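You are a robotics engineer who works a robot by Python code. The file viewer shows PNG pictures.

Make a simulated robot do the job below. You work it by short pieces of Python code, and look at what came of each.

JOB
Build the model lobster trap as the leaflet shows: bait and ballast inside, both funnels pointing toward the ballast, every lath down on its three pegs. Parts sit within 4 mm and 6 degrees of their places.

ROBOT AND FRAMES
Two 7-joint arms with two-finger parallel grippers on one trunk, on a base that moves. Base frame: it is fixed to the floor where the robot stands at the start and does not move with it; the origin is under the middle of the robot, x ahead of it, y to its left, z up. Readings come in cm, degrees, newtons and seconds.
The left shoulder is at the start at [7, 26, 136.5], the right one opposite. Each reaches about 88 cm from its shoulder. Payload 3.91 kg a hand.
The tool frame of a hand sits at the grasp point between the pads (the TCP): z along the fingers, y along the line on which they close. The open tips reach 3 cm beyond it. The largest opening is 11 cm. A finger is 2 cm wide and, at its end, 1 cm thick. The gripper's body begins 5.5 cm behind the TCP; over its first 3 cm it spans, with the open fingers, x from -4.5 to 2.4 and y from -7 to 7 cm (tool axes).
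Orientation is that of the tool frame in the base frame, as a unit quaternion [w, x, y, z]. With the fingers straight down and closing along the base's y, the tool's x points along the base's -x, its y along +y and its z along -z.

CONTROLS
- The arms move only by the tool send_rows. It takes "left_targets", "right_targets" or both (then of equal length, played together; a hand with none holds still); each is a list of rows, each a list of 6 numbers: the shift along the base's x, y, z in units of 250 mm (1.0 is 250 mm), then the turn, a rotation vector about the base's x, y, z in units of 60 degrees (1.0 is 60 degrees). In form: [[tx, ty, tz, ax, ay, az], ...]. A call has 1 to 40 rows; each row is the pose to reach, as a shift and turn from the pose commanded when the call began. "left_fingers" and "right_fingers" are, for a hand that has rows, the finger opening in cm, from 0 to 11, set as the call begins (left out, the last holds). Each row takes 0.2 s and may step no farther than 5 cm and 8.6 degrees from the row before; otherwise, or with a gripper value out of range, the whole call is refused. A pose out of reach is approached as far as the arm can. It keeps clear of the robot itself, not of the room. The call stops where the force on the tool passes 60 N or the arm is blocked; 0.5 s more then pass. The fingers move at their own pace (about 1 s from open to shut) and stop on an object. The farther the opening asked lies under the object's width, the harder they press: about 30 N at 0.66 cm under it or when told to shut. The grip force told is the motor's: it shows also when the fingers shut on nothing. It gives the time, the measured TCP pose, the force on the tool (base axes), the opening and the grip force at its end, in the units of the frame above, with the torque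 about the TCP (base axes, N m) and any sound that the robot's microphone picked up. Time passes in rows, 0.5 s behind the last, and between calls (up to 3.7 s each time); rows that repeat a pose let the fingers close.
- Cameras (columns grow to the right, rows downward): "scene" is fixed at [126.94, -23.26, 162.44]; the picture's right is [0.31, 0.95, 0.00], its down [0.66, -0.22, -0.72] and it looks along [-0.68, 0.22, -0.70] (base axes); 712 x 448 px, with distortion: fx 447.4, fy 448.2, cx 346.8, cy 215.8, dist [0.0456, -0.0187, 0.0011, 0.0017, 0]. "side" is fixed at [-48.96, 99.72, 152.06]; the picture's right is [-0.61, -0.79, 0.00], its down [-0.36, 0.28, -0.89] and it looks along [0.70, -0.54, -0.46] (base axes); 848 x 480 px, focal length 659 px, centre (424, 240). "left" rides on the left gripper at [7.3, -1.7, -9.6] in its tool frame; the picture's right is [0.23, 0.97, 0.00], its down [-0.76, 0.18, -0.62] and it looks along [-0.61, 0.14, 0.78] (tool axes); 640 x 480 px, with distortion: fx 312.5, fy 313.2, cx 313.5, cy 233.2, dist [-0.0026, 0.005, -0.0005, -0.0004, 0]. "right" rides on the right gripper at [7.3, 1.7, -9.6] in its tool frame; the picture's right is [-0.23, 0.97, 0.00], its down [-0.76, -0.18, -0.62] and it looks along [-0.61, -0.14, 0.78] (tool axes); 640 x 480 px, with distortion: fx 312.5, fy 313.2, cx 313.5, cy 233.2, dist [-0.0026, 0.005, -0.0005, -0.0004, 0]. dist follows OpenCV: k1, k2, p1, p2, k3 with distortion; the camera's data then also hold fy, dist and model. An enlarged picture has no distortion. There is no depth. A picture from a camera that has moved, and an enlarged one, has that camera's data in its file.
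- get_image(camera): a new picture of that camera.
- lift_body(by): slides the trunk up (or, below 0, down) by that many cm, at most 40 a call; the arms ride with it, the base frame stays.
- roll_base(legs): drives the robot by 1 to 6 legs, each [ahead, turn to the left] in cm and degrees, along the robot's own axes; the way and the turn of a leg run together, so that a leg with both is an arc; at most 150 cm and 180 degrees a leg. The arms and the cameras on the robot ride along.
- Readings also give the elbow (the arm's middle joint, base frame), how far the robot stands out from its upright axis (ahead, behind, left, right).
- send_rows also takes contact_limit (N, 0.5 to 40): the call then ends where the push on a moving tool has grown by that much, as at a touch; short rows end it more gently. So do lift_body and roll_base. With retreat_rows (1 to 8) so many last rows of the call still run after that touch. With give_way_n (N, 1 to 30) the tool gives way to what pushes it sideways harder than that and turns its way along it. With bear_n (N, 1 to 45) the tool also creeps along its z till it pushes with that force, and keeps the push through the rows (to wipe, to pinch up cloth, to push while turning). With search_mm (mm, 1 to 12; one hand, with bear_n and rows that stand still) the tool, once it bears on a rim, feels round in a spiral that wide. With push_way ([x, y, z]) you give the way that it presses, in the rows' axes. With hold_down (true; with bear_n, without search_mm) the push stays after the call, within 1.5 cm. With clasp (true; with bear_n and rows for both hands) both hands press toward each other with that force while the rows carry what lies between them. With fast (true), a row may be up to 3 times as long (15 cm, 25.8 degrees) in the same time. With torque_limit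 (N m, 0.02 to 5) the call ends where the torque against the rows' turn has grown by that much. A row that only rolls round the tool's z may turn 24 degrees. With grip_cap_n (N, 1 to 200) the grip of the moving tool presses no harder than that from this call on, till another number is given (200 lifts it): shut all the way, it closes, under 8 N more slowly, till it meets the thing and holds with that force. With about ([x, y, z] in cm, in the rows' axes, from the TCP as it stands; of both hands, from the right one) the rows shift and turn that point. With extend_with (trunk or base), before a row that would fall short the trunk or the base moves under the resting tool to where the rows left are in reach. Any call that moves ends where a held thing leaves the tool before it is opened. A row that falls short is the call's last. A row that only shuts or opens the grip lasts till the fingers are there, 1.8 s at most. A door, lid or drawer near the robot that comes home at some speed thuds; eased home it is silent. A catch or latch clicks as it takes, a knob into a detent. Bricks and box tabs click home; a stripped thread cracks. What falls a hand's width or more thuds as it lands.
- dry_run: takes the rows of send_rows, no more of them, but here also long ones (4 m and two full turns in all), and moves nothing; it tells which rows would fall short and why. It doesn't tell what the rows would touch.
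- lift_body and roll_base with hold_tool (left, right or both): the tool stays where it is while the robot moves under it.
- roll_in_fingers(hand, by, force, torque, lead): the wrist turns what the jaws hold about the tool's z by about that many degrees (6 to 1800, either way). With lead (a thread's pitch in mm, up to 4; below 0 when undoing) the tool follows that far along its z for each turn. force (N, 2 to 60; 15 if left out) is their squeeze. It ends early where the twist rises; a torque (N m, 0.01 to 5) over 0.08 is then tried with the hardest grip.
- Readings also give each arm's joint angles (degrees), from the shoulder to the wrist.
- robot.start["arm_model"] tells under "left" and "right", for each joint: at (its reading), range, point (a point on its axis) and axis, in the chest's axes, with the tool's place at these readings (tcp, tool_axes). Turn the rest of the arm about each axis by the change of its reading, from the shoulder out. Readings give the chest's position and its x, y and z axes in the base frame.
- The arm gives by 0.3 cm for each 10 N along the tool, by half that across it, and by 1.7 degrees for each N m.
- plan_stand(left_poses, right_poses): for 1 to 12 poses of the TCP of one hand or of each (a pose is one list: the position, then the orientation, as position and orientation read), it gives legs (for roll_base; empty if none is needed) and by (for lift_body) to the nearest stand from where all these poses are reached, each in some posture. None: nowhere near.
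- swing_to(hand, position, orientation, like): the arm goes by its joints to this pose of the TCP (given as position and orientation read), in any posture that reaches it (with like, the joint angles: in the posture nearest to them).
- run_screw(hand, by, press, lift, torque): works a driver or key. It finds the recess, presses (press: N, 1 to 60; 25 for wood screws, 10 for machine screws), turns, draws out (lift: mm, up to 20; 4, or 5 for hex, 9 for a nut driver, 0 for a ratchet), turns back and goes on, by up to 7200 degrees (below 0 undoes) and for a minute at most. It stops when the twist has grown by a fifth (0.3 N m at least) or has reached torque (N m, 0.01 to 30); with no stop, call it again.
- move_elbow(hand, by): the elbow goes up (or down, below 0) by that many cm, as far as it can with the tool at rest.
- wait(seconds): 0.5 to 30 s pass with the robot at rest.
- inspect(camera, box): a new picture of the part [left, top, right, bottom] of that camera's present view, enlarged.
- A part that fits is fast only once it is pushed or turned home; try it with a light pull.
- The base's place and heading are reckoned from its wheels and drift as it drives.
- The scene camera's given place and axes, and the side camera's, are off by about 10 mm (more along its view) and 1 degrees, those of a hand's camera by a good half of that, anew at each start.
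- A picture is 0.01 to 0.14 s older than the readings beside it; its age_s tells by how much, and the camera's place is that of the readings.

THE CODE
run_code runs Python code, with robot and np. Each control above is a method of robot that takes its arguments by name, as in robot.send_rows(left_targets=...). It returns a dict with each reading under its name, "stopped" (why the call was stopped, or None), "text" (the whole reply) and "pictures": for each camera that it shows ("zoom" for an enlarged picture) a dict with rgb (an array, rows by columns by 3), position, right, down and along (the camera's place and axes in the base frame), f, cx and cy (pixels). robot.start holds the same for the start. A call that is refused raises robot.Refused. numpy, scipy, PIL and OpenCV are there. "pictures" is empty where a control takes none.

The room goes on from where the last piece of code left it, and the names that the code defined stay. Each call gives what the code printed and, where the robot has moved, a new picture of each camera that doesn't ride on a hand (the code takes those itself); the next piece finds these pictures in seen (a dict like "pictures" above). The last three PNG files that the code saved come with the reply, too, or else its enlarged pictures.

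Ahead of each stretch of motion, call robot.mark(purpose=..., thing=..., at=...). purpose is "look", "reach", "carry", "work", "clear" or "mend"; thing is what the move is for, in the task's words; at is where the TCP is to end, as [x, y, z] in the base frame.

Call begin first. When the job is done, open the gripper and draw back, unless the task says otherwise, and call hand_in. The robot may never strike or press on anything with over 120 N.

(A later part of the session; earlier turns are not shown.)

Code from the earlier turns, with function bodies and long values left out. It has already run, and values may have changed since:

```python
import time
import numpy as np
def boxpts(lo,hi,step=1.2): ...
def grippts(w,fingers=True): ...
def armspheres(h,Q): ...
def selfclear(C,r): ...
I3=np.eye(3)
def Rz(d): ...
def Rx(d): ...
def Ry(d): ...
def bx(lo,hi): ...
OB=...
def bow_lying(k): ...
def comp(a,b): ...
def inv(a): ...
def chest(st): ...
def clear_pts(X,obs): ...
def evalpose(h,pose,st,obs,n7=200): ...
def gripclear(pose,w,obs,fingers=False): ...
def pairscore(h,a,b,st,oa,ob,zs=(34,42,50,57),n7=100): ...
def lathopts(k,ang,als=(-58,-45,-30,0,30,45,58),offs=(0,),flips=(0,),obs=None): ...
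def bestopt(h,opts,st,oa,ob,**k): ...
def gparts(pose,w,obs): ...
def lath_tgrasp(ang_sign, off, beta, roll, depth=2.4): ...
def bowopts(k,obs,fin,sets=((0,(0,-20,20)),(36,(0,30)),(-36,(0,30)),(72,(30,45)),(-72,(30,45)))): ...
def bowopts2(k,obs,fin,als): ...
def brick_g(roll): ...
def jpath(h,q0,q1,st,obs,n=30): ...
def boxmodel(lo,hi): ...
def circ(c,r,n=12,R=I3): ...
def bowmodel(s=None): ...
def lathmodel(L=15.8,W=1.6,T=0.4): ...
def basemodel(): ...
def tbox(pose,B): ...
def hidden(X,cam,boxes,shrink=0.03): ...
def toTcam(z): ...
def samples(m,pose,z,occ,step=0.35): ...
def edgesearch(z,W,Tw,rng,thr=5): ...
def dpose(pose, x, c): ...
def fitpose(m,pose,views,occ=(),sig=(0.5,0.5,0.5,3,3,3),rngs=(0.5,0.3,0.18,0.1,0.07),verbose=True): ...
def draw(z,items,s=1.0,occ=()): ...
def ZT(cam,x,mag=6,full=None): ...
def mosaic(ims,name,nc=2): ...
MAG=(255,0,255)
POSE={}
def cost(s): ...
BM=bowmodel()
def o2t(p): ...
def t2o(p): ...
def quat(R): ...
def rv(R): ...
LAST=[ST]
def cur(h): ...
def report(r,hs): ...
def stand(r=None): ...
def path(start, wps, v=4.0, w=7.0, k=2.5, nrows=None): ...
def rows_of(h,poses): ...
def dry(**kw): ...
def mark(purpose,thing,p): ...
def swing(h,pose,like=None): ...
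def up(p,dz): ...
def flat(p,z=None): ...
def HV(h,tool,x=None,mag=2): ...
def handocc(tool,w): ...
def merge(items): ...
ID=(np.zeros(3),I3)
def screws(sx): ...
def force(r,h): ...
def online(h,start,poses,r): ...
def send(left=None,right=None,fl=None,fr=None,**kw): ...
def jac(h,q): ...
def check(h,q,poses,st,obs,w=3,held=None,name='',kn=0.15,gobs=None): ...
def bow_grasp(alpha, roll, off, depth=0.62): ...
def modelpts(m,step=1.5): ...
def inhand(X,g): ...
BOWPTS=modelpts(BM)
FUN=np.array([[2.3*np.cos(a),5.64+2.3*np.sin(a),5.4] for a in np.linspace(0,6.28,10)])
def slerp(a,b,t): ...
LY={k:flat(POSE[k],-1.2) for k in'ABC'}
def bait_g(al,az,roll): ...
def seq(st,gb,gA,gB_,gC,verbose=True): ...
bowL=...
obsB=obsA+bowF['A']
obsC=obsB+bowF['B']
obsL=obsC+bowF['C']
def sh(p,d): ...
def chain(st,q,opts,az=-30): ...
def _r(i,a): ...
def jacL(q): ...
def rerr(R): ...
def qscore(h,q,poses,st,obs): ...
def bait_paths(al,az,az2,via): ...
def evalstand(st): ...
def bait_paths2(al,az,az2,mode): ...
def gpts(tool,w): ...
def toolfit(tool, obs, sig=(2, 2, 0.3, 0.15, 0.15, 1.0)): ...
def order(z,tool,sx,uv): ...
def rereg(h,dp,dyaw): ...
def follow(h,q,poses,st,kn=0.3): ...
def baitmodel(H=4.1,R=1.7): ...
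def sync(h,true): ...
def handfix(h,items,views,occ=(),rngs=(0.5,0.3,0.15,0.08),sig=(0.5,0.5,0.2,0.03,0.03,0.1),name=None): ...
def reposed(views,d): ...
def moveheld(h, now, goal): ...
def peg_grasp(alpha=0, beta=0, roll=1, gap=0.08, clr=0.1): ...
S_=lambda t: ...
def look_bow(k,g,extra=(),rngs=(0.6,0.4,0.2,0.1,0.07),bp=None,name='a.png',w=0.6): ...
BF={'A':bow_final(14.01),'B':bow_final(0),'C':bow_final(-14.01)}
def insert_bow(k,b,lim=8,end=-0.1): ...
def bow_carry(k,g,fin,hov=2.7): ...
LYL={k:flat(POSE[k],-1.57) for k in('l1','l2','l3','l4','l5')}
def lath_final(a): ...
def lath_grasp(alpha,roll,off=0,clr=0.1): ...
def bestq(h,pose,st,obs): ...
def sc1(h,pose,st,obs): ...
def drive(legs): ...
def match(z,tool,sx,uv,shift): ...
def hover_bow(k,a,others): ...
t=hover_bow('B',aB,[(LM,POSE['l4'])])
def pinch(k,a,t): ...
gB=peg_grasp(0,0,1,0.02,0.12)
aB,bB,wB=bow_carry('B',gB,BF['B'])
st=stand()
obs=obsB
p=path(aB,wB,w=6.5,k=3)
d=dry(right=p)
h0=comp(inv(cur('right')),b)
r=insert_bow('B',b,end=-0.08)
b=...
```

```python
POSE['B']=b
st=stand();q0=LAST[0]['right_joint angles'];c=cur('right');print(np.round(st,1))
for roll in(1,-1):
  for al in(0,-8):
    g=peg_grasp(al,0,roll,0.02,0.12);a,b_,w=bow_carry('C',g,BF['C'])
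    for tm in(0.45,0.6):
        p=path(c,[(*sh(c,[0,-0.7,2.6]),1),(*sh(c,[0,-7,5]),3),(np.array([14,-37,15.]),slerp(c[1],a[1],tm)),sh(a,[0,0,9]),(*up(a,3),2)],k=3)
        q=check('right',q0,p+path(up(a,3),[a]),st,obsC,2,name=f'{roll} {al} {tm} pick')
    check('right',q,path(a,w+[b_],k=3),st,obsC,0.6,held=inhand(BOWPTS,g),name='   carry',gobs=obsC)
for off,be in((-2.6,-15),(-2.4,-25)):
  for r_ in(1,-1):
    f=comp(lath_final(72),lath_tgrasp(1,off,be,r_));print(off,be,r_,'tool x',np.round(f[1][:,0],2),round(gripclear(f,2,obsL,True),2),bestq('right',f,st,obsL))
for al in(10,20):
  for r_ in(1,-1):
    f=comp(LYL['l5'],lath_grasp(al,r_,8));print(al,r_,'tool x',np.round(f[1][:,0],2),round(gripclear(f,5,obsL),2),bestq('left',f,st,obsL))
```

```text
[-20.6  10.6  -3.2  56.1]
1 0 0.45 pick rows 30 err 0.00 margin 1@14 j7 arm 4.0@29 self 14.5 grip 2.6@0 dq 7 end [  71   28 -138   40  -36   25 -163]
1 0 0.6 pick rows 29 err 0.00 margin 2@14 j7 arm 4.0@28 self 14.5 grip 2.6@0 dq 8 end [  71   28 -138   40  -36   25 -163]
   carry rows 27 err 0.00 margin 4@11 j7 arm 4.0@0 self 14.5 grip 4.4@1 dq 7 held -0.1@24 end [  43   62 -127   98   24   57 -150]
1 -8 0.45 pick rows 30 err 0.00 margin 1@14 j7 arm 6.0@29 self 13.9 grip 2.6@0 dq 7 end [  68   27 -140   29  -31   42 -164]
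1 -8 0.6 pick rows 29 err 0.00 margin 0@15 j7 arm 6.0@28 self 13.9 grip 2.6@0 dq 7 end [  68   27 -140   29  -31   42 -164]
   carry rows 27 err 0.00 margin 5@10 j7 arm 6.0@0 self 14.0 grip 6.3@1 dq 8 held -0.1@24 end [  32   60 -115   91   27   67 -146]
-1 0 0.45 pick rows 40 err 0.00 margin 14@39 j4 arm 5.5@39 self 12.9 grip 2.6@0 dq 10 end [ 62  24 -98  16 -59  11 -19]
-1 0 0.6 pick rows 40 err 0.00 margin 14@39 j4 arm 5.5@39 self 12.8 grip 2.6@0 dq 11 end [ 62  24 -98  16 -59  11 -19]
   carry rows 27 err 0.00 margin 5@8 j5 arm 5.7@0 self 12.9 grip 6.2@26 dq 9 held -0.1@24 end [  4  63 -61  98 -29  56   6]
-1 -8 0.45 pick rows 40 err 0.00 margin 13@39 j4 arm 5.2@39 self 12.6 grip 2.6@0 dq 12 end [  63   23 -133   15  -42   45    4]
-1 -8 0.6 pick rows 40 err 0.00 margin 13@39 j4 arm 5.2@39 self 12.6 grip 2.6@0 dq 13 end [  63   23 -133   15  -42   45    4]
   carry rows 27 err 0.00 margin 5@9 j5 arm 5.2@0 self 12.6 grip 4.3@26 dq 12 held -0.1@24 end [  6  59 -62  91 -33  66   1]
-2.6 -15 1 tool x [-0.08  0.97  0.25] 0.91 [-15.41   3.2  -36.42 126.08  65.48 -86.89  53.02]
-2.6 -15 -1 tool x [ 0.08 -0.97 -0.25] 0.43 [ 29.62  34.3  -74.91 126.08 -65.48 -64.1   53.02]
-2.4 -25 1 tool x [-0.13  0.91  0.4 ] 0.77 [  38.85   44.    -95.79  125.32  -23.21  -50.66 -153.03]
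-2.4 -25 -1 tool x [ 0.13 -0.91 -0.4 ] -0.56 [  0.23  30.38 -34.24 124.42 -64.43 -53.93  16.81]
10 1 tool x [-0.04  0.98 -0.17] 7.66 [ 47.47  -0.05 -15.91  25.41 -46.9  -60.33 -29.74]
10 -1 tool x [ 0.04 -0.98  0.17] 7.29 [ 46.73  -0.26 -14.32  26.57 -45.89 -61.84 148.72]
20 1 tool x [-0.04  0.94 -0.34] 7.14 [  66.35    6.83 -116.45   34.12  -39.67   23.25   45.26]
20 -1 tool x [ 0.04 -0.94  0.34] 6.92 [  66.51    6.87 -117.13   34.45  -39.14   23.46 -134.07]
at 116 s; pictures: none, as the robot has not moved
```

```python
def gripboxes(w):
    B=[([-2.4,-5.7,-13],[2.4,5.7,-5.5]),([-4.5,-2,-11],[-2.4,2,-5.5]),([5.6,CAMY[0]-2,-12.4],[10,CAMY[0]+2,-8.4])]
    for s in(-1,1):
        B.append(([-1,min(s*w/2,s*(w/2+1)),0],[1,max(s*w/2,s*(w/2+1)),3]))
        B.append(([-1,min(s*w/2,s*(w/2+1.5)),-7],[1,max(s*w/2,s*(w/2+1.5)),0]))
    return [(np.array(a,float),np.array(b,float)) for a,b in B]
CAMY=[2.0]
tl_=cur('right');Vv=[ZT('scene',tl_[0]-tl_[1][:,2]*8+[0,0,3],5),ZT('side',tl_[0]-tl_[1][:,2]*8+[0,0,3],6)]
GM=merge([(boxmodel(a,b_),ID) for a,b_ in gripboxes(0.5)])
mosaic([draw(z,[(GM,tl_,MAG)]) for z in Vv],'a.png')
gC=peg_grasp(0,0,1,0.02,0.12);aC,bC,wC=bow_carry('C',gC,BF['C'])
pC=path(c,[(*sh(c,[0,-0.7,2.6]),1),(*sh(c,[0,-7,5]),3),(np.array([14,-37,15.]),slerp(c[1],aC[1],0.5)),sh(aC,[0,0,9]),(*up(aC,3),2)],k=3)
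dry(right=pC[1::2]+[aC]+path(aC,wC+[bC],k=3)[1::2]+[bC])
for off,be,dep in((-4.2,0,2.2),(-3.2,-10,2.2),(-2.6,-15,2.2),(-5,0,2.2)):
  for r_ in(1,-1):
    f=comp(lath_final(72),lath_tgrasp(1,off,be,r_,dep));print(off,be,r_,gparts(f,2,obsL),round(gripclear(f,2,obsL,True),2))
```

```text
dry: every row is in reach
-4.2 0 1 [1.1, 4.8, 4.4] 1.08
-4.2 0 -1 [1.1, 1.2, 2.3] 1.08
-3.2 -10 1 [1.6, 4.3, 5.1] 1.5
-3.2 -10 -1 [1.6, 1.9, 0.9] 0.86
-2.6 -15 1 [1.8, 4.1, 5.3] 0.91
-2.6 -15 -1 [1.8, 2.0, 0.1] 0.12
-5 0 1 [1.9, 4.1, 4.3] 1.88
-5 0 -1 [1.9, 1.2, 2.3] 1.24
at 116 s; pictures: scene, side, a.png
```

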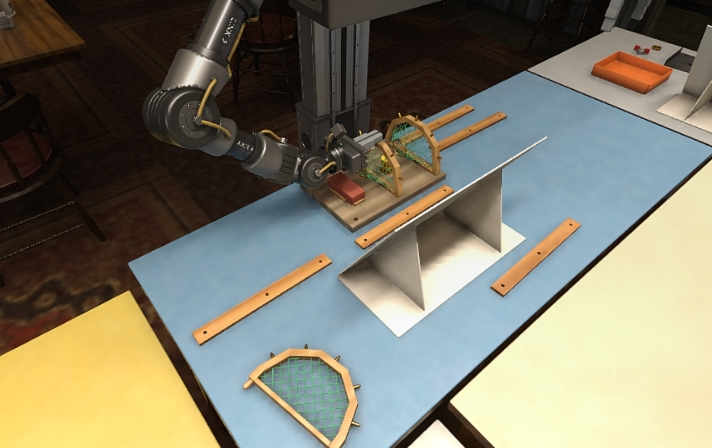

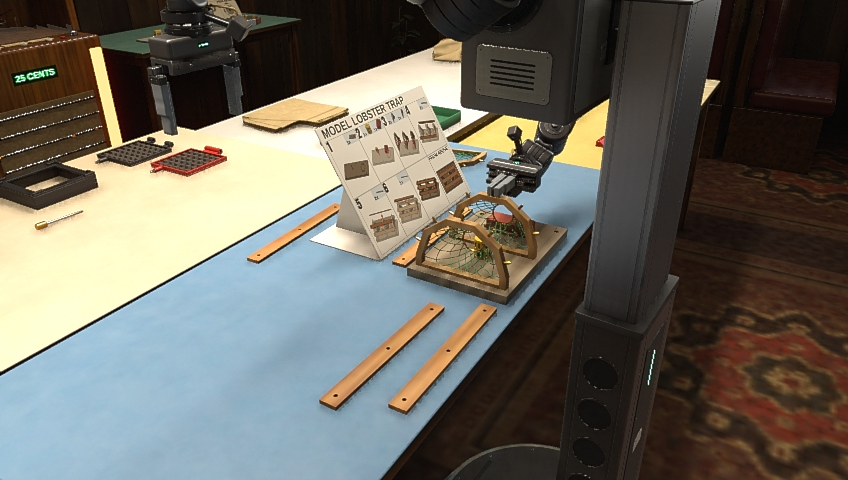

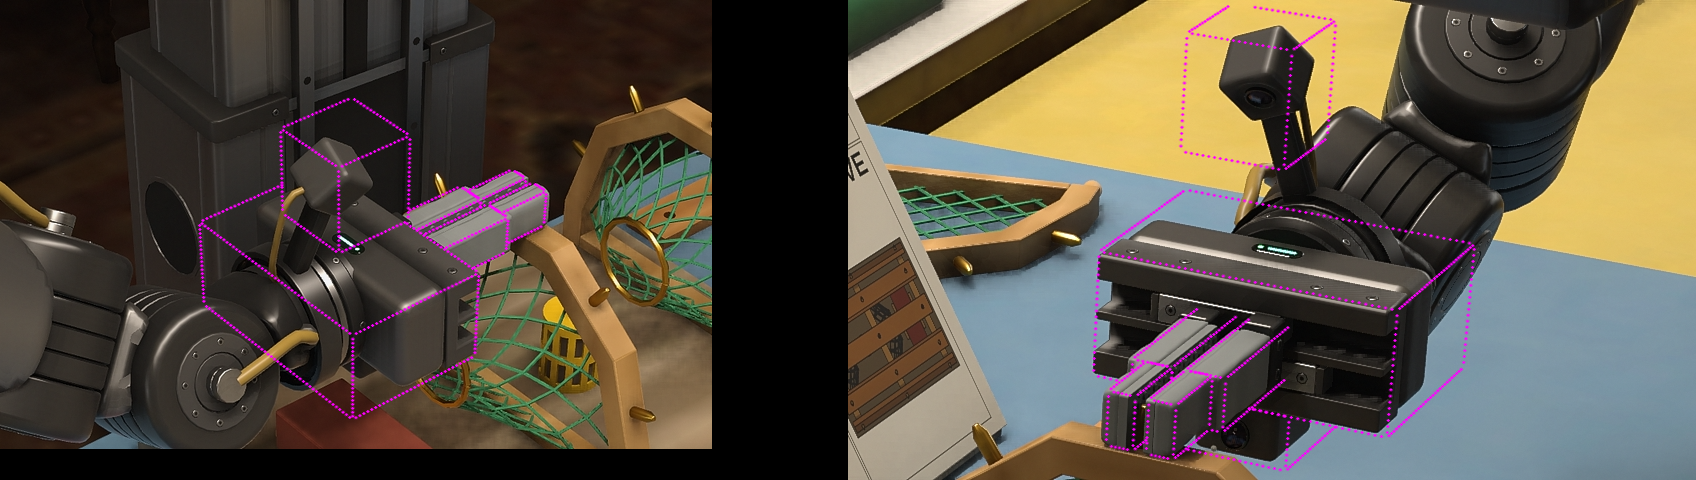

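```python
mark('clear','funnel bow',sh(c,[0,-7,5])[0])
c=cur('right');c=up(c,0.05)
r=send(right=[c]*2,fr=2.0);assert r['right_gripper_width']>1.7
yb=LY['C'][1][:,1]
pC=path(c,[(*sh(c,[0,-0.7,2.6]),1),(*sh(c,[0,-7,5]),3),(np.array([14,-39,14.]),slerp(c[1],aC[1],0.5)),(*sh(aC,[-2,-3,7]),3),(*sh(up(aC,3),yb*0.3),1.6)],k=3)
check('right',r['right_joint angles'],pC,st,obsC+bowL['C'],2,name='pick');print(np.round([gripclear(x,2,[OB['leaf']]) for x in pC],1))
d=dry(right=pC);assert 'every row' in d['text']
mark('reach','flat bow',aC[0])
r=send(right=pC)
t=hover_bow('C',aC,[])
```

```text
t=117.3 stopped=None
 right at [-0.44 -2.1  13.06] off [-0.36  0.29 -0.04] [ 0.22 -0.11  0.21] F [-0.3  -0.21  3.1 ] M [0.06 0.01 0.01] w 1.96 g 0.1
   q [32.8, 50.9, -111.1, 107.4, 11.4, 36.3, -157.6] elbow [ -3.17 -44.08  33.99] 
 chest [17.73, 15.81, 141.97] {"right joints allow a turn about the tool's z of": [340.0, -20.0]}
pick rows 27 err 0.41 margin 0@14 j7 arm 5.4@26 self 15.4 grip 2.6@0 dq 7 end [  77   32 -137   49  -38   21 -162]
[17.5 17.7 18.1 18.6 19.1 19.3 18.9 17.9 16.5 15.1 13.9 13.7 14.4 15.1 15.1 14.7 13.2 10.4  7.8  5.7  4.9  4.5  4.   3.4  2.9  2.9  2.9]
dry: every row is in reach
t=123.1 stopped=None
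 right at [ 34.05 -38.8    4.22] off [-0.34  0.32  0.05] [ 0.1   0.24 -0.02] F [ 0.17  0.15 -0.1 ] M [-0.03 -0.01 -0.01] w 1.98 g 0.2
   q [75.9, 32.8, -132.0, 50.0, -42.1, 19.0, -165.4] elbow [ 15.48 -35.93  46.01] 
 chest [17.75, 15.79, 141.8] {"right joints allow a turn about the tool's z of": [360.0, -10.0]}
fit d [-0.17  0.04  0.05  0.24 -0.26  0.08] sd [0.01 0.01 0.02 0.24 0.14 0.1 ] inl ['163/194', '177/190']
right true-cmd [ 0.2  -0.01 -0.07] [-0.24  0.26 -0.08]
at 123 s; pictures: scene, side, a.png
```

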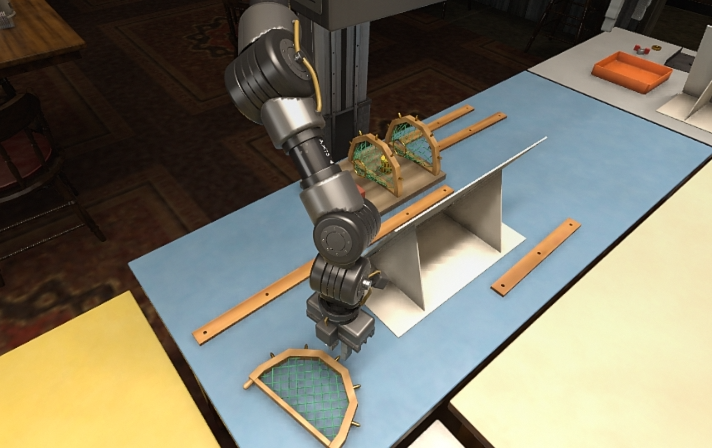

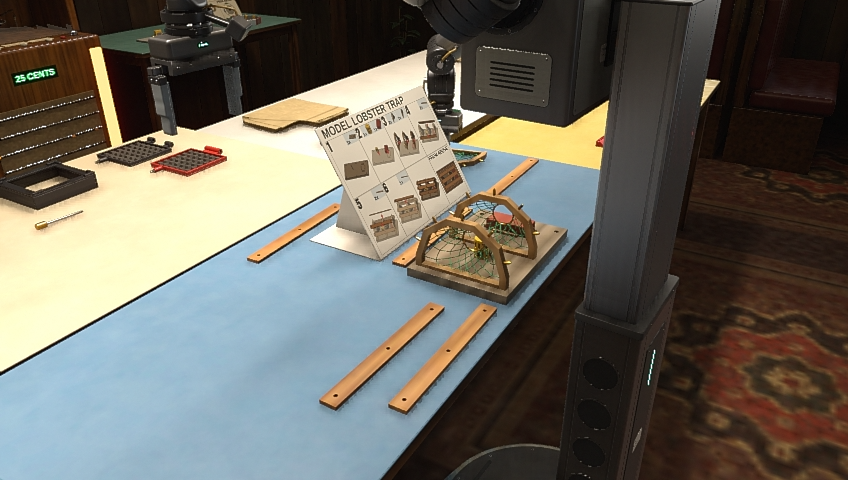

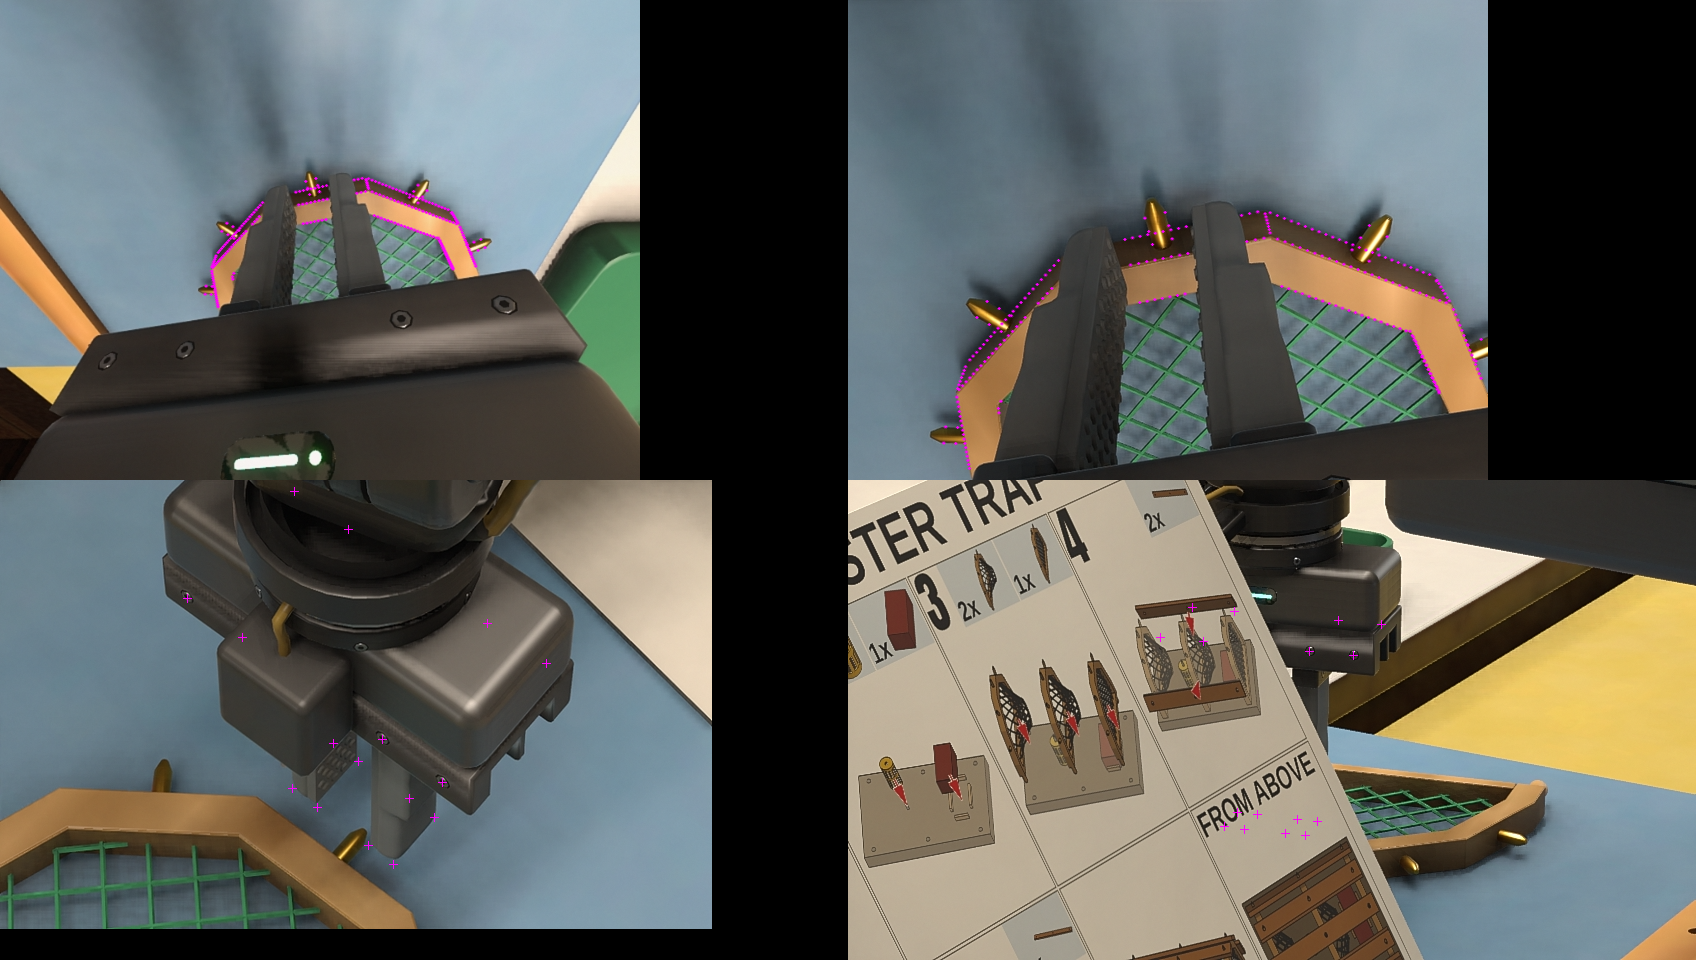

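```python
r=pinch('C',aC,t)
S_=lambda t:slerp(aC[1],bC[1],t)
wC=[(*up(aC,0.8),0.6),(aC[0]+[-1,-2,6.5],S_(.14),2),(np.array([14,-39,19.]),S_(.65)),(*sh(bC,[0,-3.5,6.0]),2.6),(*up(bC,2.7),1.0)]
p=path(aC,wC,w=6.5,k=3);obs=obsC
check('right',r['right_joint angles'],p,st,obs,0.6,held=inhand(BOWPTS,gC),name='carry',gobs=obs)
print(np.round([clear_pts(inhand(BOWPTS,gC)@x[1].T+x[0],obs).min() for x in p],1));print(np.round([gripclear(x,2,[OB['leaf']]) for x in p],1));d=dry(right=p)
```

```text
t=126.1 stopped=None
 right at [ 33.74 -39.18   1.33] off [-0.72  0.23  0.16] [ 0.1   0.24 -0.02] F [-0.45 -0.04  0.6 ] M [-0.01  0.    0.03] w 1.98 g 0.0
   q [71.2, 30.0, -132.8, 42.6, -39.2, 21.9, -166.0] elbow [ 15.29 -34.57  42.95] 
 chest [17.74, 15.77, 141.8] {"right joints allow a turn about the tool's z of": [360.0, -10.0]}
fit d [ 0.12 -0.01  0.08  0.03 -0.05 -0.04] sd [0.01 0.03 0.05 0.21 0.22 0.14] inl ['105/117', '27/33']
right true-cmd [-0.12  0.01 -0.08] [-0.03  0.05  0.04]
error in bow axes [-0.12  0.03 -0.08]
t=127.1 stopped=None
 right at [ 33.76 -39.16   1.33] off [-0.7   0.24  0.16] [ 0.1   0.24 -0.02] F [ 0.39 -0.37  1.  ] M [0.04 0.04 0.03] w 0.46 g 30.1
   q [71.1, 30.0, -132.8, 42.5, -39.2, 22.0, -166.0] elbow [ 15.29 -34.57  42.95] 
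 chest [17.74, 15.78, 141.8] {'left_mean force': [0.2, 0.09, -0.01], 'right_mean force': [0.07, 0.07, 0.27], "right joints allow a turn about the tool's z of": [360.0, -10.0]}
carry rows 29 err 0.00 margin 5@11 j7 arm 4.0@0 self 14.5 grip 4.0@2 dq 6 held 1.0@2 end [  46   66 -126  104   19   55 -152]
[0.2 0.5 1.  1.8 2.6 3.3 3.7 4.  4.2 4.5 5.  5.6 6.1 6.3 6.2 6.1 5.9 5.5 5.8 5.8 5.9 5.  3.9 3.2 2.5 1.8 1.3 1.  0.9]
[ 4.2  4.1  4.   4.3  5.3  5.9  6.4  7.5  9.7 12.4 14.8 16.4 17.5 18.1 17.9 17.3 16.9 16.9 17.1 17.7 18.6 19.4 19.9 19.9 19.6 19.2 19.  18.8 18.8]
dry: every row is in reach
at 127 s; pictures: scene, side, a.png
```

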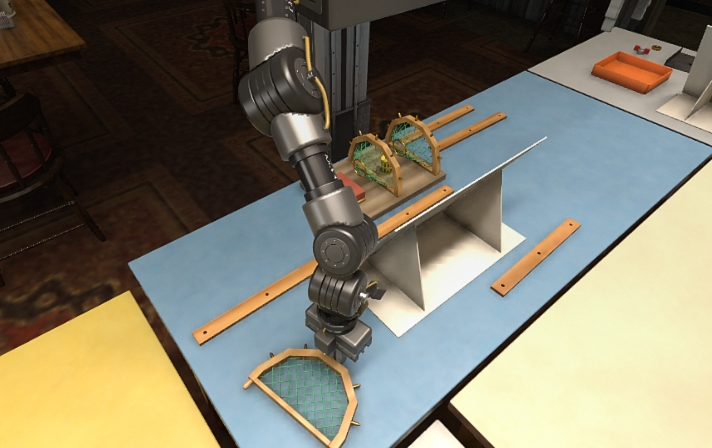

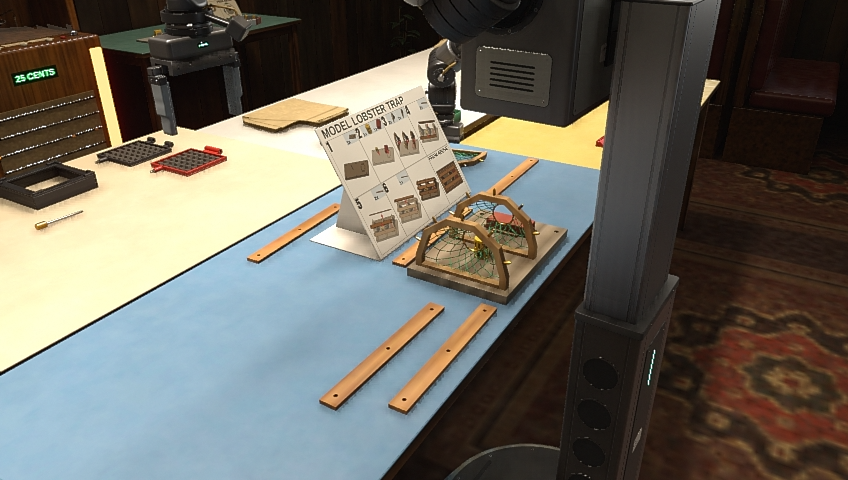

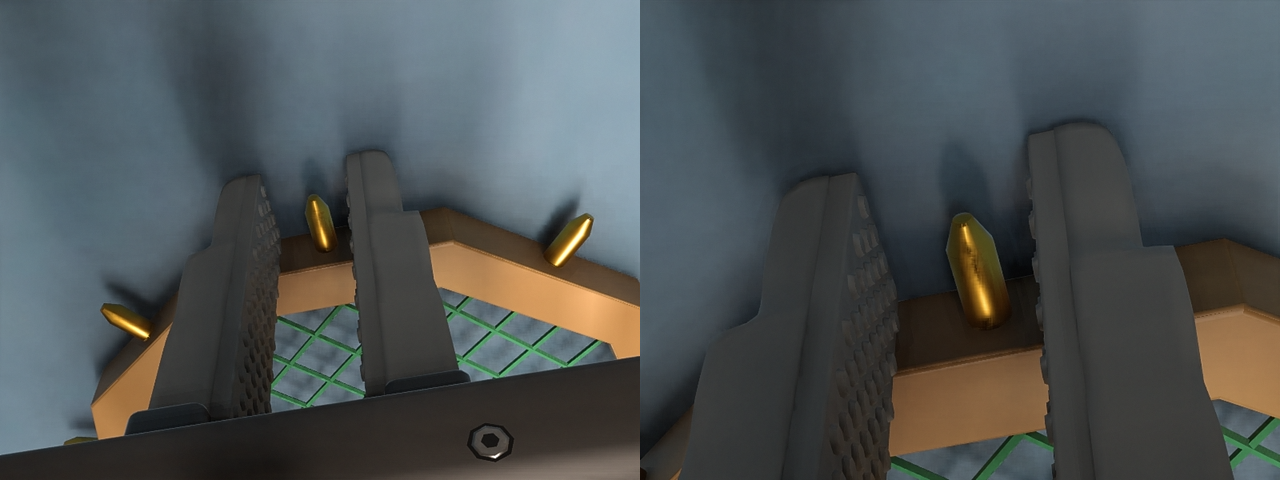

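```python
mark('carry','flat bow',bC[0])
r=send(right=p)
b,V=look_bow('C',gC,extra=tbox(POSE['A'],BM['B'])+tbox(POSE['B'],BM['B']))
```

```text
t=133.3 stopped=None
 right at [ -0.52 -16.01  15.76] off [-0.52  0.37  0.05] [0.2  0.14 0.16] F [-0.46  0.18 -0.7 ] M [-0.02 -0.02 -0.01] w 0.46 g 30.0
   q [40.7, 66.8, -118.7, 104.5, 13.5, 55.1, -154.9] elbow [ -6.89 -49.96  41.95] 
 chest [17.74, 15.83, 142.14] {"right joints allow a turn about the tool's z of": [340.0, -20.0]}
fit d [-0.06  0.05 -0.12  0.25  0.13 -0.36] sd [0.01 0.01 0.01 0.09 0.07 0.08] inl ['227/296', '303/427']
bow [ -0.08 -13.93   2.58] tilt [ 0.25  0.13 -0.36] feet off [[-0.08  0.14  0.8 ]
 [-0.08  0.03  0.76]]
at 133 s; pictures: scene, side, a.png
```

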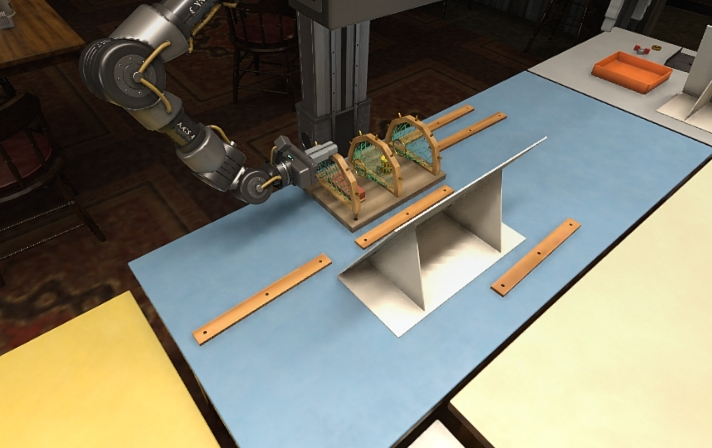

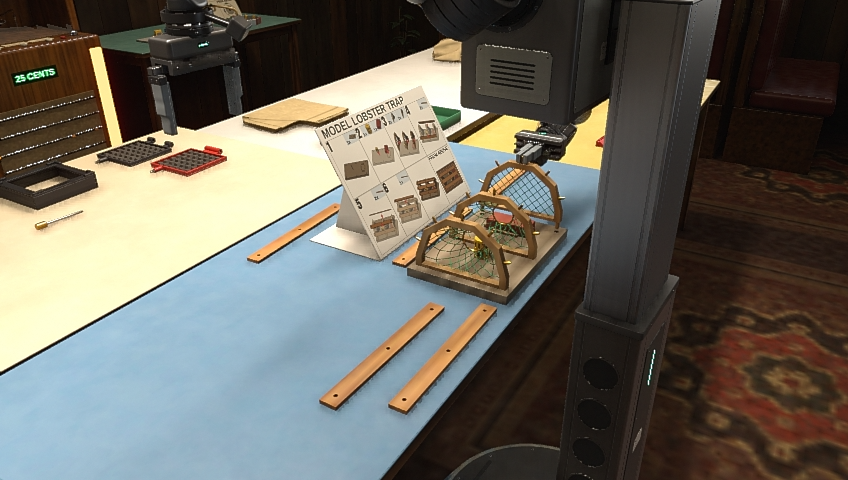

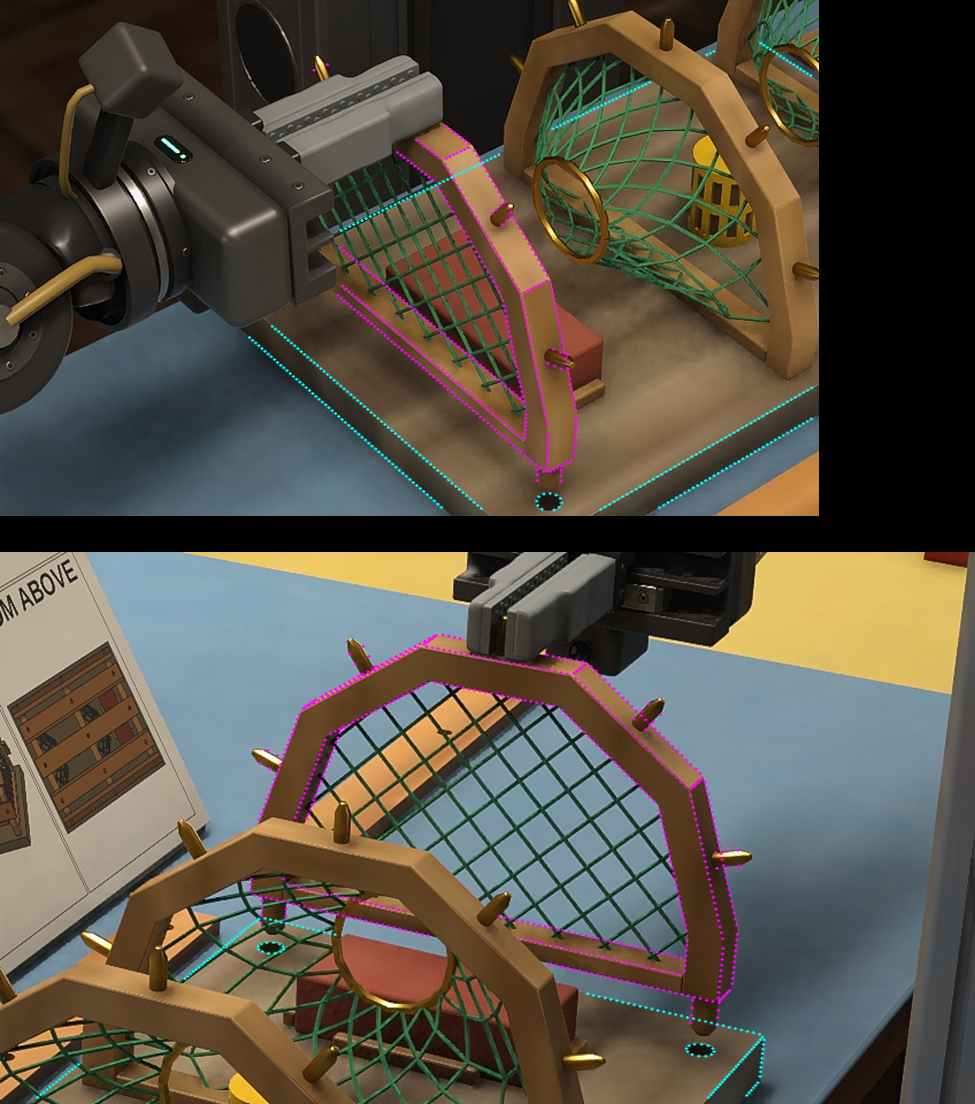

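```python
h0=comp(inv(cur('right')),b)
r=insert_bow('C',b,end=-0.06)
b,V=look_bow('C',gC,bp=BF['C'] if not r['stopped'] else comp(cur('right'),h0),extra=tbox(POSE['A'],BM['B'])+tbox(POSE['B'],BM['B']),rngs=(0.3,0.2,0.1,0.07))
```

```text
t=138.1 stopped=None
 right at [ -0.39 -16.11  13.16] off [-0.45  0.28  0.08] [ 0.16 -0.03  0.28] F [ 1.34 -0.96  1.8 ] M [ 0.    0.01 -0.03] w 0.46 g 30.2
   q [38.1, 63.7, -117.8, 99.4, 15.0, 56.9, -154.9] elbow [ -6.02 -49.03  40.29] 
 chest [17.75, 15.85, 142.15] {"right joints allow a turn about the tool's z of": [350.0, -20.0]}
fit d [ 0.01  0.01  0.03 -0.22 -0.05 -0.07] sd [0.01 0.01 0.01 0.11 0.08 0.09] inl ['222/294', '257/379']
bow [  0.02 -14.03   0.03] tilt [-0.22 -0.05 -0.07] feet off [[ 0.02 -0.01 -1.78]
 [ 0.02 -0.03 -1.76]]
at 138 s; pictures: scene, side, a.png
```

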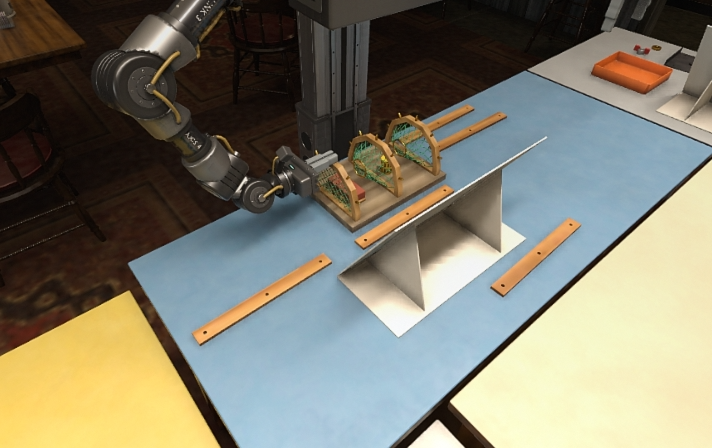

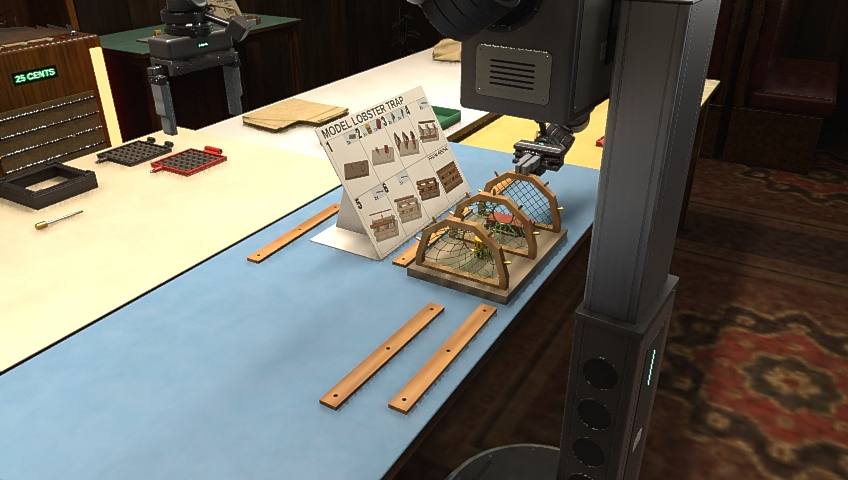

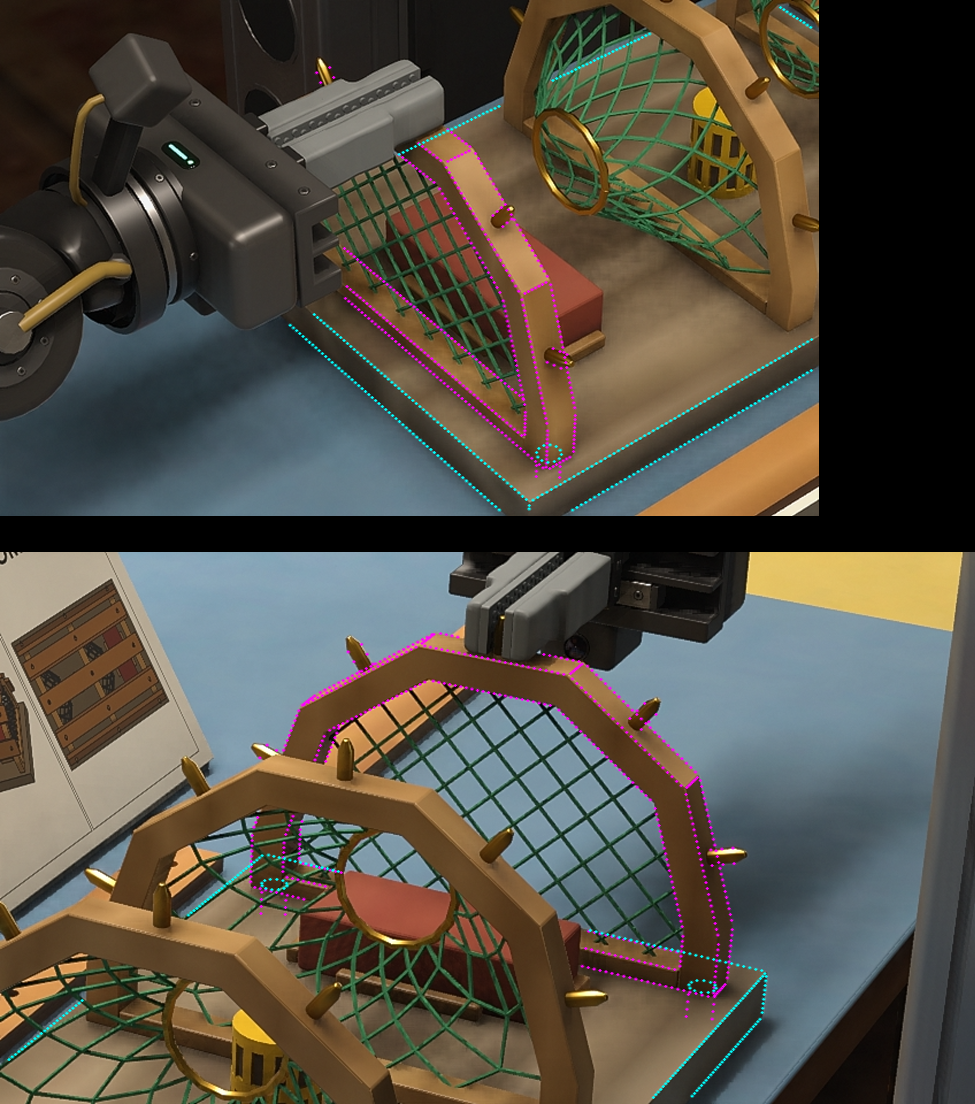

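```python
POSE['C']=b
st=stand();qR0=LAST[0]['right_joint angles'];cR=up(cur('right'),0.03)
def gp(h,w,fingers=True): CAMY[0]=2.0 if h=='right' else -1.7;X=grippts(w,fingers);CAMY[0]=2.0;return X
def gb_(h,pose,w): CAMY[0]=2.0 if h=='right' else -1.7;B=tbox(pose,[bx(a,b) for a,b in gripboxes(w)]);CAMY[0]=2.0;return B
LATHPTS=boxpts(np.array([-1.6,-15.8,-.4]),np.array([1.6,15.8,.4]),1.6)
gL=lath_grasp(20,1,8);aL=comp(LYL['l5'],gL)
qL0=np.array([66.35,6.83,-116.45,34.12,-39.67,23.25,45.26])
FAR=lath_final(72);nF=FAR[1][:,2];wF=-FAR[1][:,0]
def plan_ho(x,side,roll,detail=False):
    u,v,z,psi,rho,pit=x
    H=(np.array([u,v,z]),Rz(psi)@Rx(pit)@Ry(rho))
    flip=(np.zeros(3),I3 if side==1 else Ry(180))          # which edge the right hand takes
    gR=comp(flip,lath_tgrasp(1,-3.2,-10,roll,2.2));fin=comp(FAR,inv(flip))
    hL=comp(H,gL);hR=comp(H,gR);fR=comp(fin,gR)
    pL=path(aL,[(*up(aL,4),2),(aL[0]+[-1,8,27],slerp(aL[1],hL[1],0.25)),hL],k=2)
    preR=sh(hR,-hR[1][:,2]*6)
    pR1=path(cR,[(*sh(cR,[0,-1,3]),2),(*sh(cR,[1,-4,8]),3),preR,hR],k=2)
    pR2=path(hR,[sh(fR,nF*3+wF*12),sh(fR,nF*2.5),fR],k=2)
    s1,q1=qscore('left',qL0,pL,st,obsL);s2,q2=qscore('right',qR0,pR1,st,obsL);s3,q3=qscore('right',q2,pR2,st,obsL)
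    CL,rl=armspheres('left',q1);CR,rr=armspheres('right',q2);aa=(np.linalg.norm(CL[0][:,None]-CR[0][None],axis=2)-rl[:,None]-rr[None]).min()
    ch=chest(st);chb=(ch[0]+ch[1]@[4,0,-3.],ch[1],np.array([8.4,17.7,15.]))
    lc=min(clear_pts(inhand(LATHPTS,gL)@p[1].T+p[0],obsL+[chb]).min() for p in pL[4:])
    lc2=min(clear_pts(inhand(LATHPTS,gR)@p[1].T+p[0],[OB['leaf'],chb]).min() for p in pR2)
    gc=min(clear_pts(GPR@p[1].T+p[0],obsL+[chb]).min() for p in pR1[4::2]);gl=min(clear_pts(GPL@p[1].T+p[0],obsL+[chb]).min() for p in pL[4::2])
    n=len(pL)+len(pR1)+len(pR2);s=min(s1,s2,s3,aa-1,lc,lc2,gc,gl)
    if detail: print(np.round([s1,s2,s3,aa,lc,lc2,gc,gl],1),[len(pL),len(pR1),len(pR2)],np.round(q1),np.round(q2),np.round(q3));return H,gR,fin,pL,pR1,pR2
    return min(s,4.0)-0.03*n
GPR=gp('right',3)[::5];GPL=gp('left',4)[::5]
rng=np.random.default_rng(0);res=[];t0=time.time()
while time.time()-t0<50:
    side=rng.choice([1,-1]);roll=rng.choice([1,-1])
    x=np.array([rng.uniform(8,28),rng.uniform(-2,22),rng.uniform(22,40),rng.uniform(-90,90),side*rng.uniform(10,80),rng.uniform(-20,20)])
    res.append((plan_ho(x,side,roll),side,roll,x))
res.sort(key=lambda r:-r[0]);print(len(res))
for r_ in res[:8]: print(round(r_[0],1),r_[1],r_[2],np.round(r_[3]));plan_ho(r_[3],r_[1],r_[2],True)
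```

```text
178
-4.4 -1 1 [ 21.  15.  25. -19. -74.   2.]
[ 2.2  3.2 -2.9 23.2  0.   9.8  7.1  9.7] [19, 19, 12] [ 29.  55. -91. 137.  41. -33. -59.] [  96.    6. -108.  104.  -53.   12.  -64.] [  67.   18. -127.  127.  -53.  -63.  -89.]
-4.6 -1 1 [ 25.  12.  25. -24. -70.  -1.]
[ 5.1  4.4 -3.1 23.2  0.4  5.9  6.4  6.9] [19, 19, 13] [  48.   53. -100.  129.   28.  -31.  -35.] [  96.    8. -109.   96.  -56.   19.  -66.] [  66.   19. -126.  127.  -53.  -63.  -89.]
-5.4 1 -1 [23. 20. 31. 65. 59. -8.]
[ 3.2 -0.3 -3.7 23.2  5.   3.5  7.4 10.2] [19, 24, 16] [ 53.  70. -79. 134. -24.   8. 127.] [ 109.    2. -116.  109.  -34.   -6.   32.] [  72.   13. -136.  127.  -45.  -62.   94.]
-5.7 1 1 [27. 14. 32. 61. 44. -1.]
[ 4.   1.8 -4.1 23.2  4.7  1.   6.9  9.9] [18, 20, 16] [ 73.  52. -78. 132. -48.  -0. 148.] [  94.   23. -107.  111.  -28.   -8. -167.] [  72.   14. -136.  127.  -45.  -62.  -86.]
-5.7 1 -1 [24. 10. 26. 54. 75. -9.]
[ 6.6 -3.9 -2.9 23.2  1.3  1.1  6.2  7.3] [20, 26, 14] [ 42.  47. -69. 110. -32.  27. 118.] [ 112.    3. -126.  110.  -39.   -0.   44.] [  72.   13. -136.  127.  -45.  -62.   94.]
-5.8 1 -1 [21. 20. 23. 60. 37. -7.]
[ 1.6  3.  -4.1 23.2 -0.2 -0.3  7.2 10. ] [18, 22, 16] [ 60.  63. -90. 139. -35. -16. 123.] [  76.   18. -107.  116.  -18.  -33.   -4.] [  72.   14. -136.  127.  -45.  -62.   93.]
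-6.0 -1 1 [ 24.  18.  36. -46. -12.   6.]
[ 6.5  5.9 -4.3 23.2  1.1  9.8  7.3 10. ] [16, 20, 21] [ 111.   35. -104.  111.  -64.   20.   34.] [ 76.  21. -94.  91. -25.  49. -43.] [  70.   16. -132.  127.  -49.  -62.  -88.]
-6.0 -1 1 [ 22.  12.  34.  -8. -18.  -8.]
[ 1.7  0.8 -4.2 21.2  3.1  9.8  7.4 10. ] [16, 23, 19] [ 98.  43. -97. 139. -56. -14.  86.] [  99.   -9. -136.   61.  -47.  100.  -82.] [  68.   17. -130.  127.  -51.  -63.  -88.]
at 138 s; pictures: none, as the robot has not moved
```

```python
r_=res[1];H,gR,fin,pL,pR1,pR2=plan_ho(r_[3],r_[1],r_[2],True)
q=check('right',qR0,pR1,st,obsL,2,name='to handover');Q,e=follow('right',q,pR2,st);c_=chest(st);C,rr=armspheres('right',Q)
for i in range(len(Q)): print(np.round(Q[i]),round(e[i],2),round(selfclear(C[i:i+1],rr)[0],1),round((clear_pts(C[i]@c_[1].T+c_[0],obsL)-rr).min(),1))
for be,off in((-10,-3.2),(-20,-3),(-30,-3),(0,-5)):
    f=comp(FAR,lath_tgrasp(1,off,be,1,2.2))
    for name,ff in(('final',f),('hover',sh(f,nF*2.5+wF*8))):
        Q,m,cl=evalpose('right',ff,st,obsL,300);k=(Q[:,1]<90)&(m>5)&(cl>1)
        print(be,name,k.sum(),[np.round(x).astype(int).tolist() for x in Q[k][::max(1,k.sum()//3)]])
```

```text
[ 5.1  4.4 -3.1 23.2  0.4  5.9  6.4  6.9] [19, 19, 13] [  48.   53. -100.  129.   28.  -31.  -35.] [  96.    8. -109.   96.  -56.   19.  -66.] [  66.   19. -126.  127.  -53.  -63.  -89.]
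to handover rows 19 err 0.00 margin 13@9 j4 arm 10.7@0 self 11.6 grip 6.2@18 dq 12 end [  96    8 -109   96  -56   19  -66]
[  96.    9. -109.   99.  -56.   17.  -66.] 0.0 11.7 13.2
[  96.   10. -110.  105.  -56.   11.  -65.] 0.0 12.0 13.9
[  96.   12. -111.  114.  -56.    2.  -64.] 0.0 12.3 15.3
[  96.   12. -113.  122.  -56.   -8.  -63.] 0.0 12.4 17.2
[  96.   12. -116.  130.  -58.  -18.  -61.] 0.0 12.4 19.5
[  95.   10. -119.  137.  -61.  -30.  -57.] 0.0 12.1 21.3
[  93.    5. -125.  144.  -65.  -42.  -48.] 0.0 9.9 19.2
[  90.   -1. -133.  144.  -70.  -53.  -40.] 1.54 8.2 16.7
[  85.    1. -135.  142.  -70.  -58.  -46.] 0.0 7.8 14.4
[  77.   11. -129.  135.  -65.  -58.  -66.] 0.0 10.1 11.5
[  71.   17. -126.  129.  -58.  -60.  -82.] 0.0 12.0 9.0
[  68.   19. -126.  127.  -54.  -61.  -89.] 0.0 12.3 7.4
[  66.   19. -126.  127.  -53.  -63.  -89.] 0.0 12.1 6.8
-10 final 38 [[49, 27, -100, 126, -75, -65, -95], [1, 23, -67, 126, 68, -87, 87], [-16, 13, -37, 127, 24, -86, 101], [-23, 0, -15, 127, -17, -86, 114]]
-10 hover 0 []
-20 final 18 [[0, 25, -30, 125, -79, -61, -155], [23, 40, -69, 126, -49, -58, -148], [50, 40, -110, 127, -24, -57, -141]]
-20 hover 0 []
-30 final 12 [[9, 42, -53, 124, -43, -44, -166], [30, 48, -85, 124, -23, -42, -162], [52, 45, -118, 124, -3, -42, -157]]
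-30 hover 11 [[77, 38, -141, 138, 4, -49, -143], [65, 46, -119, 138, -16, -49, -140], [48, 49, -93, 138, -37, -48, -136], [28, 45, -63, 139, -60, -47, -133]]
0 final 27 [[74, -1, -139, 126, -71, -56, -50], [13, 32, -77, 127, 28, -94, 139], [-8, 20, -40, 127, -18, -94, 149]]
0 hover 0 []
at 138 s; pictures: none, as the robot has not moved
```

```python
def lath_paths(k,ang,al,roll,off=0):
    g=lath_grasp(al,roll,off);a=comp(LYL[k],g);F=lath_final(ang);b=comp(F,g);n=F[1][:,2]
    lift=9 if k=='l3' else 5
    hov=sh(b,n*2.3);mid=sh(b,n*6+[0,0,2])
    top=(np.array([0.65*a[0][0]+0.35*mid[0][0],0.75*a[0][1]+0.25*mid[0][1],max(mid[0][2],20 if ang>-50 else 10)]),slerp(a[1],b[1],0.45))
    return g,a,b,[(*up(a,lift),2),top,mid,(*hov,1)]
def best_lath(h,k,ang,st,als):
    out=[]
    for al in als:
        for roll in(1,-1):
            g,a,b,w=lath_paths(k,ang,al,roll)
            CAMY[0]=2.0 if h=='right' else -1.7
            gc=min(gripclear(a,4.4,obsL),gripclear(b,4.4,obsL));CAMY[0]=2.0
            if gc<1: continue
            q=bestq(h,a,st,obsL)
            if q is None: continue
            s,q2=qscore(h,q,path(a,w+[b],k=2),st,obsL);out.append((round(float(s),1),al,roll))
    return max(out) if out else None
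t0=time.time()
for u in(-33,-40):
  for v in(0,9):
    for hd in(-12,0):
        s=[u,v,hd,55];f=comp(FAR,lath_tgrasp(1,-3.2,-10,1,2.2))
        print(s,'far',sc1('right',f,s,obsL),sc1('right',sh(f,nF*3+wF*10),s,obsL),'| l1 nearlow',best_lath('left','l1',-72,s,(0,20,40)),'l2 nearmid',best_lath('left','l2',-36,s,(0,20,40)),'l2 top',best_lath('left','l2',0,s,(0,20,40)),'| l4 farmid',best_lath('right','l4',36,s,(0,-20,-40)),'l3 top R',best_lath('right','l3',0,s,(0,-20,-40)),'l4 nearlow',best_lath('right','l4',-72,s,(0,-20,-40)))
print(time.time()-t0)
```

```text
[-33, 0, -12, 55] far 6.8 6.4 | l1 nearlow (1.1, 40, 1) l2 nearmid (-19.6, 40, 1) l2 top (-3.5, 40, -1) | l4 farmid (5.9, -40, 1) l3 top R (1.1, -20, 1) l4 nearlow (4.8, -40, -1)
[-33, 0, 0, 55] far 6.8 6.8 | l1 nearlow (3.1, 40, 1) l2 nearmid (-10.8, 40, 1) l2 top (2.2, 40, -1) | l4 farmid (6.8, -40, -1) l3 top R (3.5, -20, 1) l4 nearlow (3.1, -40, -1)
[-33, 9, -12, 55] far 6.8 8.3 | l1 nearlow (-5.0, 40, 1) l2 nearmid (-23.9, 40, 1) l2 top (-3.2, 40, -1) | l4 farmid (2.3, -20, -1) l3 top R (3.6, -20, 1) l4 nearlow (4.4, -20, -1)
[-33, 9, 0, 55] far 6.8 4.2 | l1 nearlow (-3.3, 40, 1) l2 nearmid (-14.6, 40, 1) l2 top (2.2, 40, -1) | l4 farmid (4.2, -20, 1) l3 top R (2.1, -20, 1) l4 nearlow (2.7, -40, -1)
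[-40, 0, -12, 55] far 6.8 7.1 | l1 nearlow (4.9, 40, 1) l2 nearmid (-8.9, 40, 1) l2 top (3.1, 40, -1) | l4 farmid (-27.0, -20, 1) l3 top R (-45.8, -20, 1) l4 nearlow (-11.3, 0, 1)
[-40, 0, 0, 55] far 6.8 9.3 | l1 nearlow (5.3, 40, 1) l2 nearmid (0.4, 40, 1) l2 top (6.3, 40, 1) | l4 farmid (6.6, -20, 1) l3 top R (2.3, -20, 1) l4 nearlow (3.8, -40, -1)
[-40, 9, -12, 55] far 6.8 10.5 | l1 nearlow (-1.0, 40, 1) l2 nearmid (-9.0, 40, 1) l2 top (3.2, 40, -1) | l4 farmid (-26.3, 0, 1) l3 top R (6.4, -20, 1) l4 nearlow (-83.7, 0, -1)
[-40, 9, 0, 55] far 6.8 9.3 | l1 nearlow (3.2, 40, 1) l2 nearmid (-5.5, 40, 1) l2 top (6.4, 40, 1) | l4 farmid (4.0, -20, 1) l3 top R (6.6, -20, 1) l4 nearlow (2.6, -20, -1)
27.024778366088867
at 138 s; pictures: none, as the robot has not moved
```

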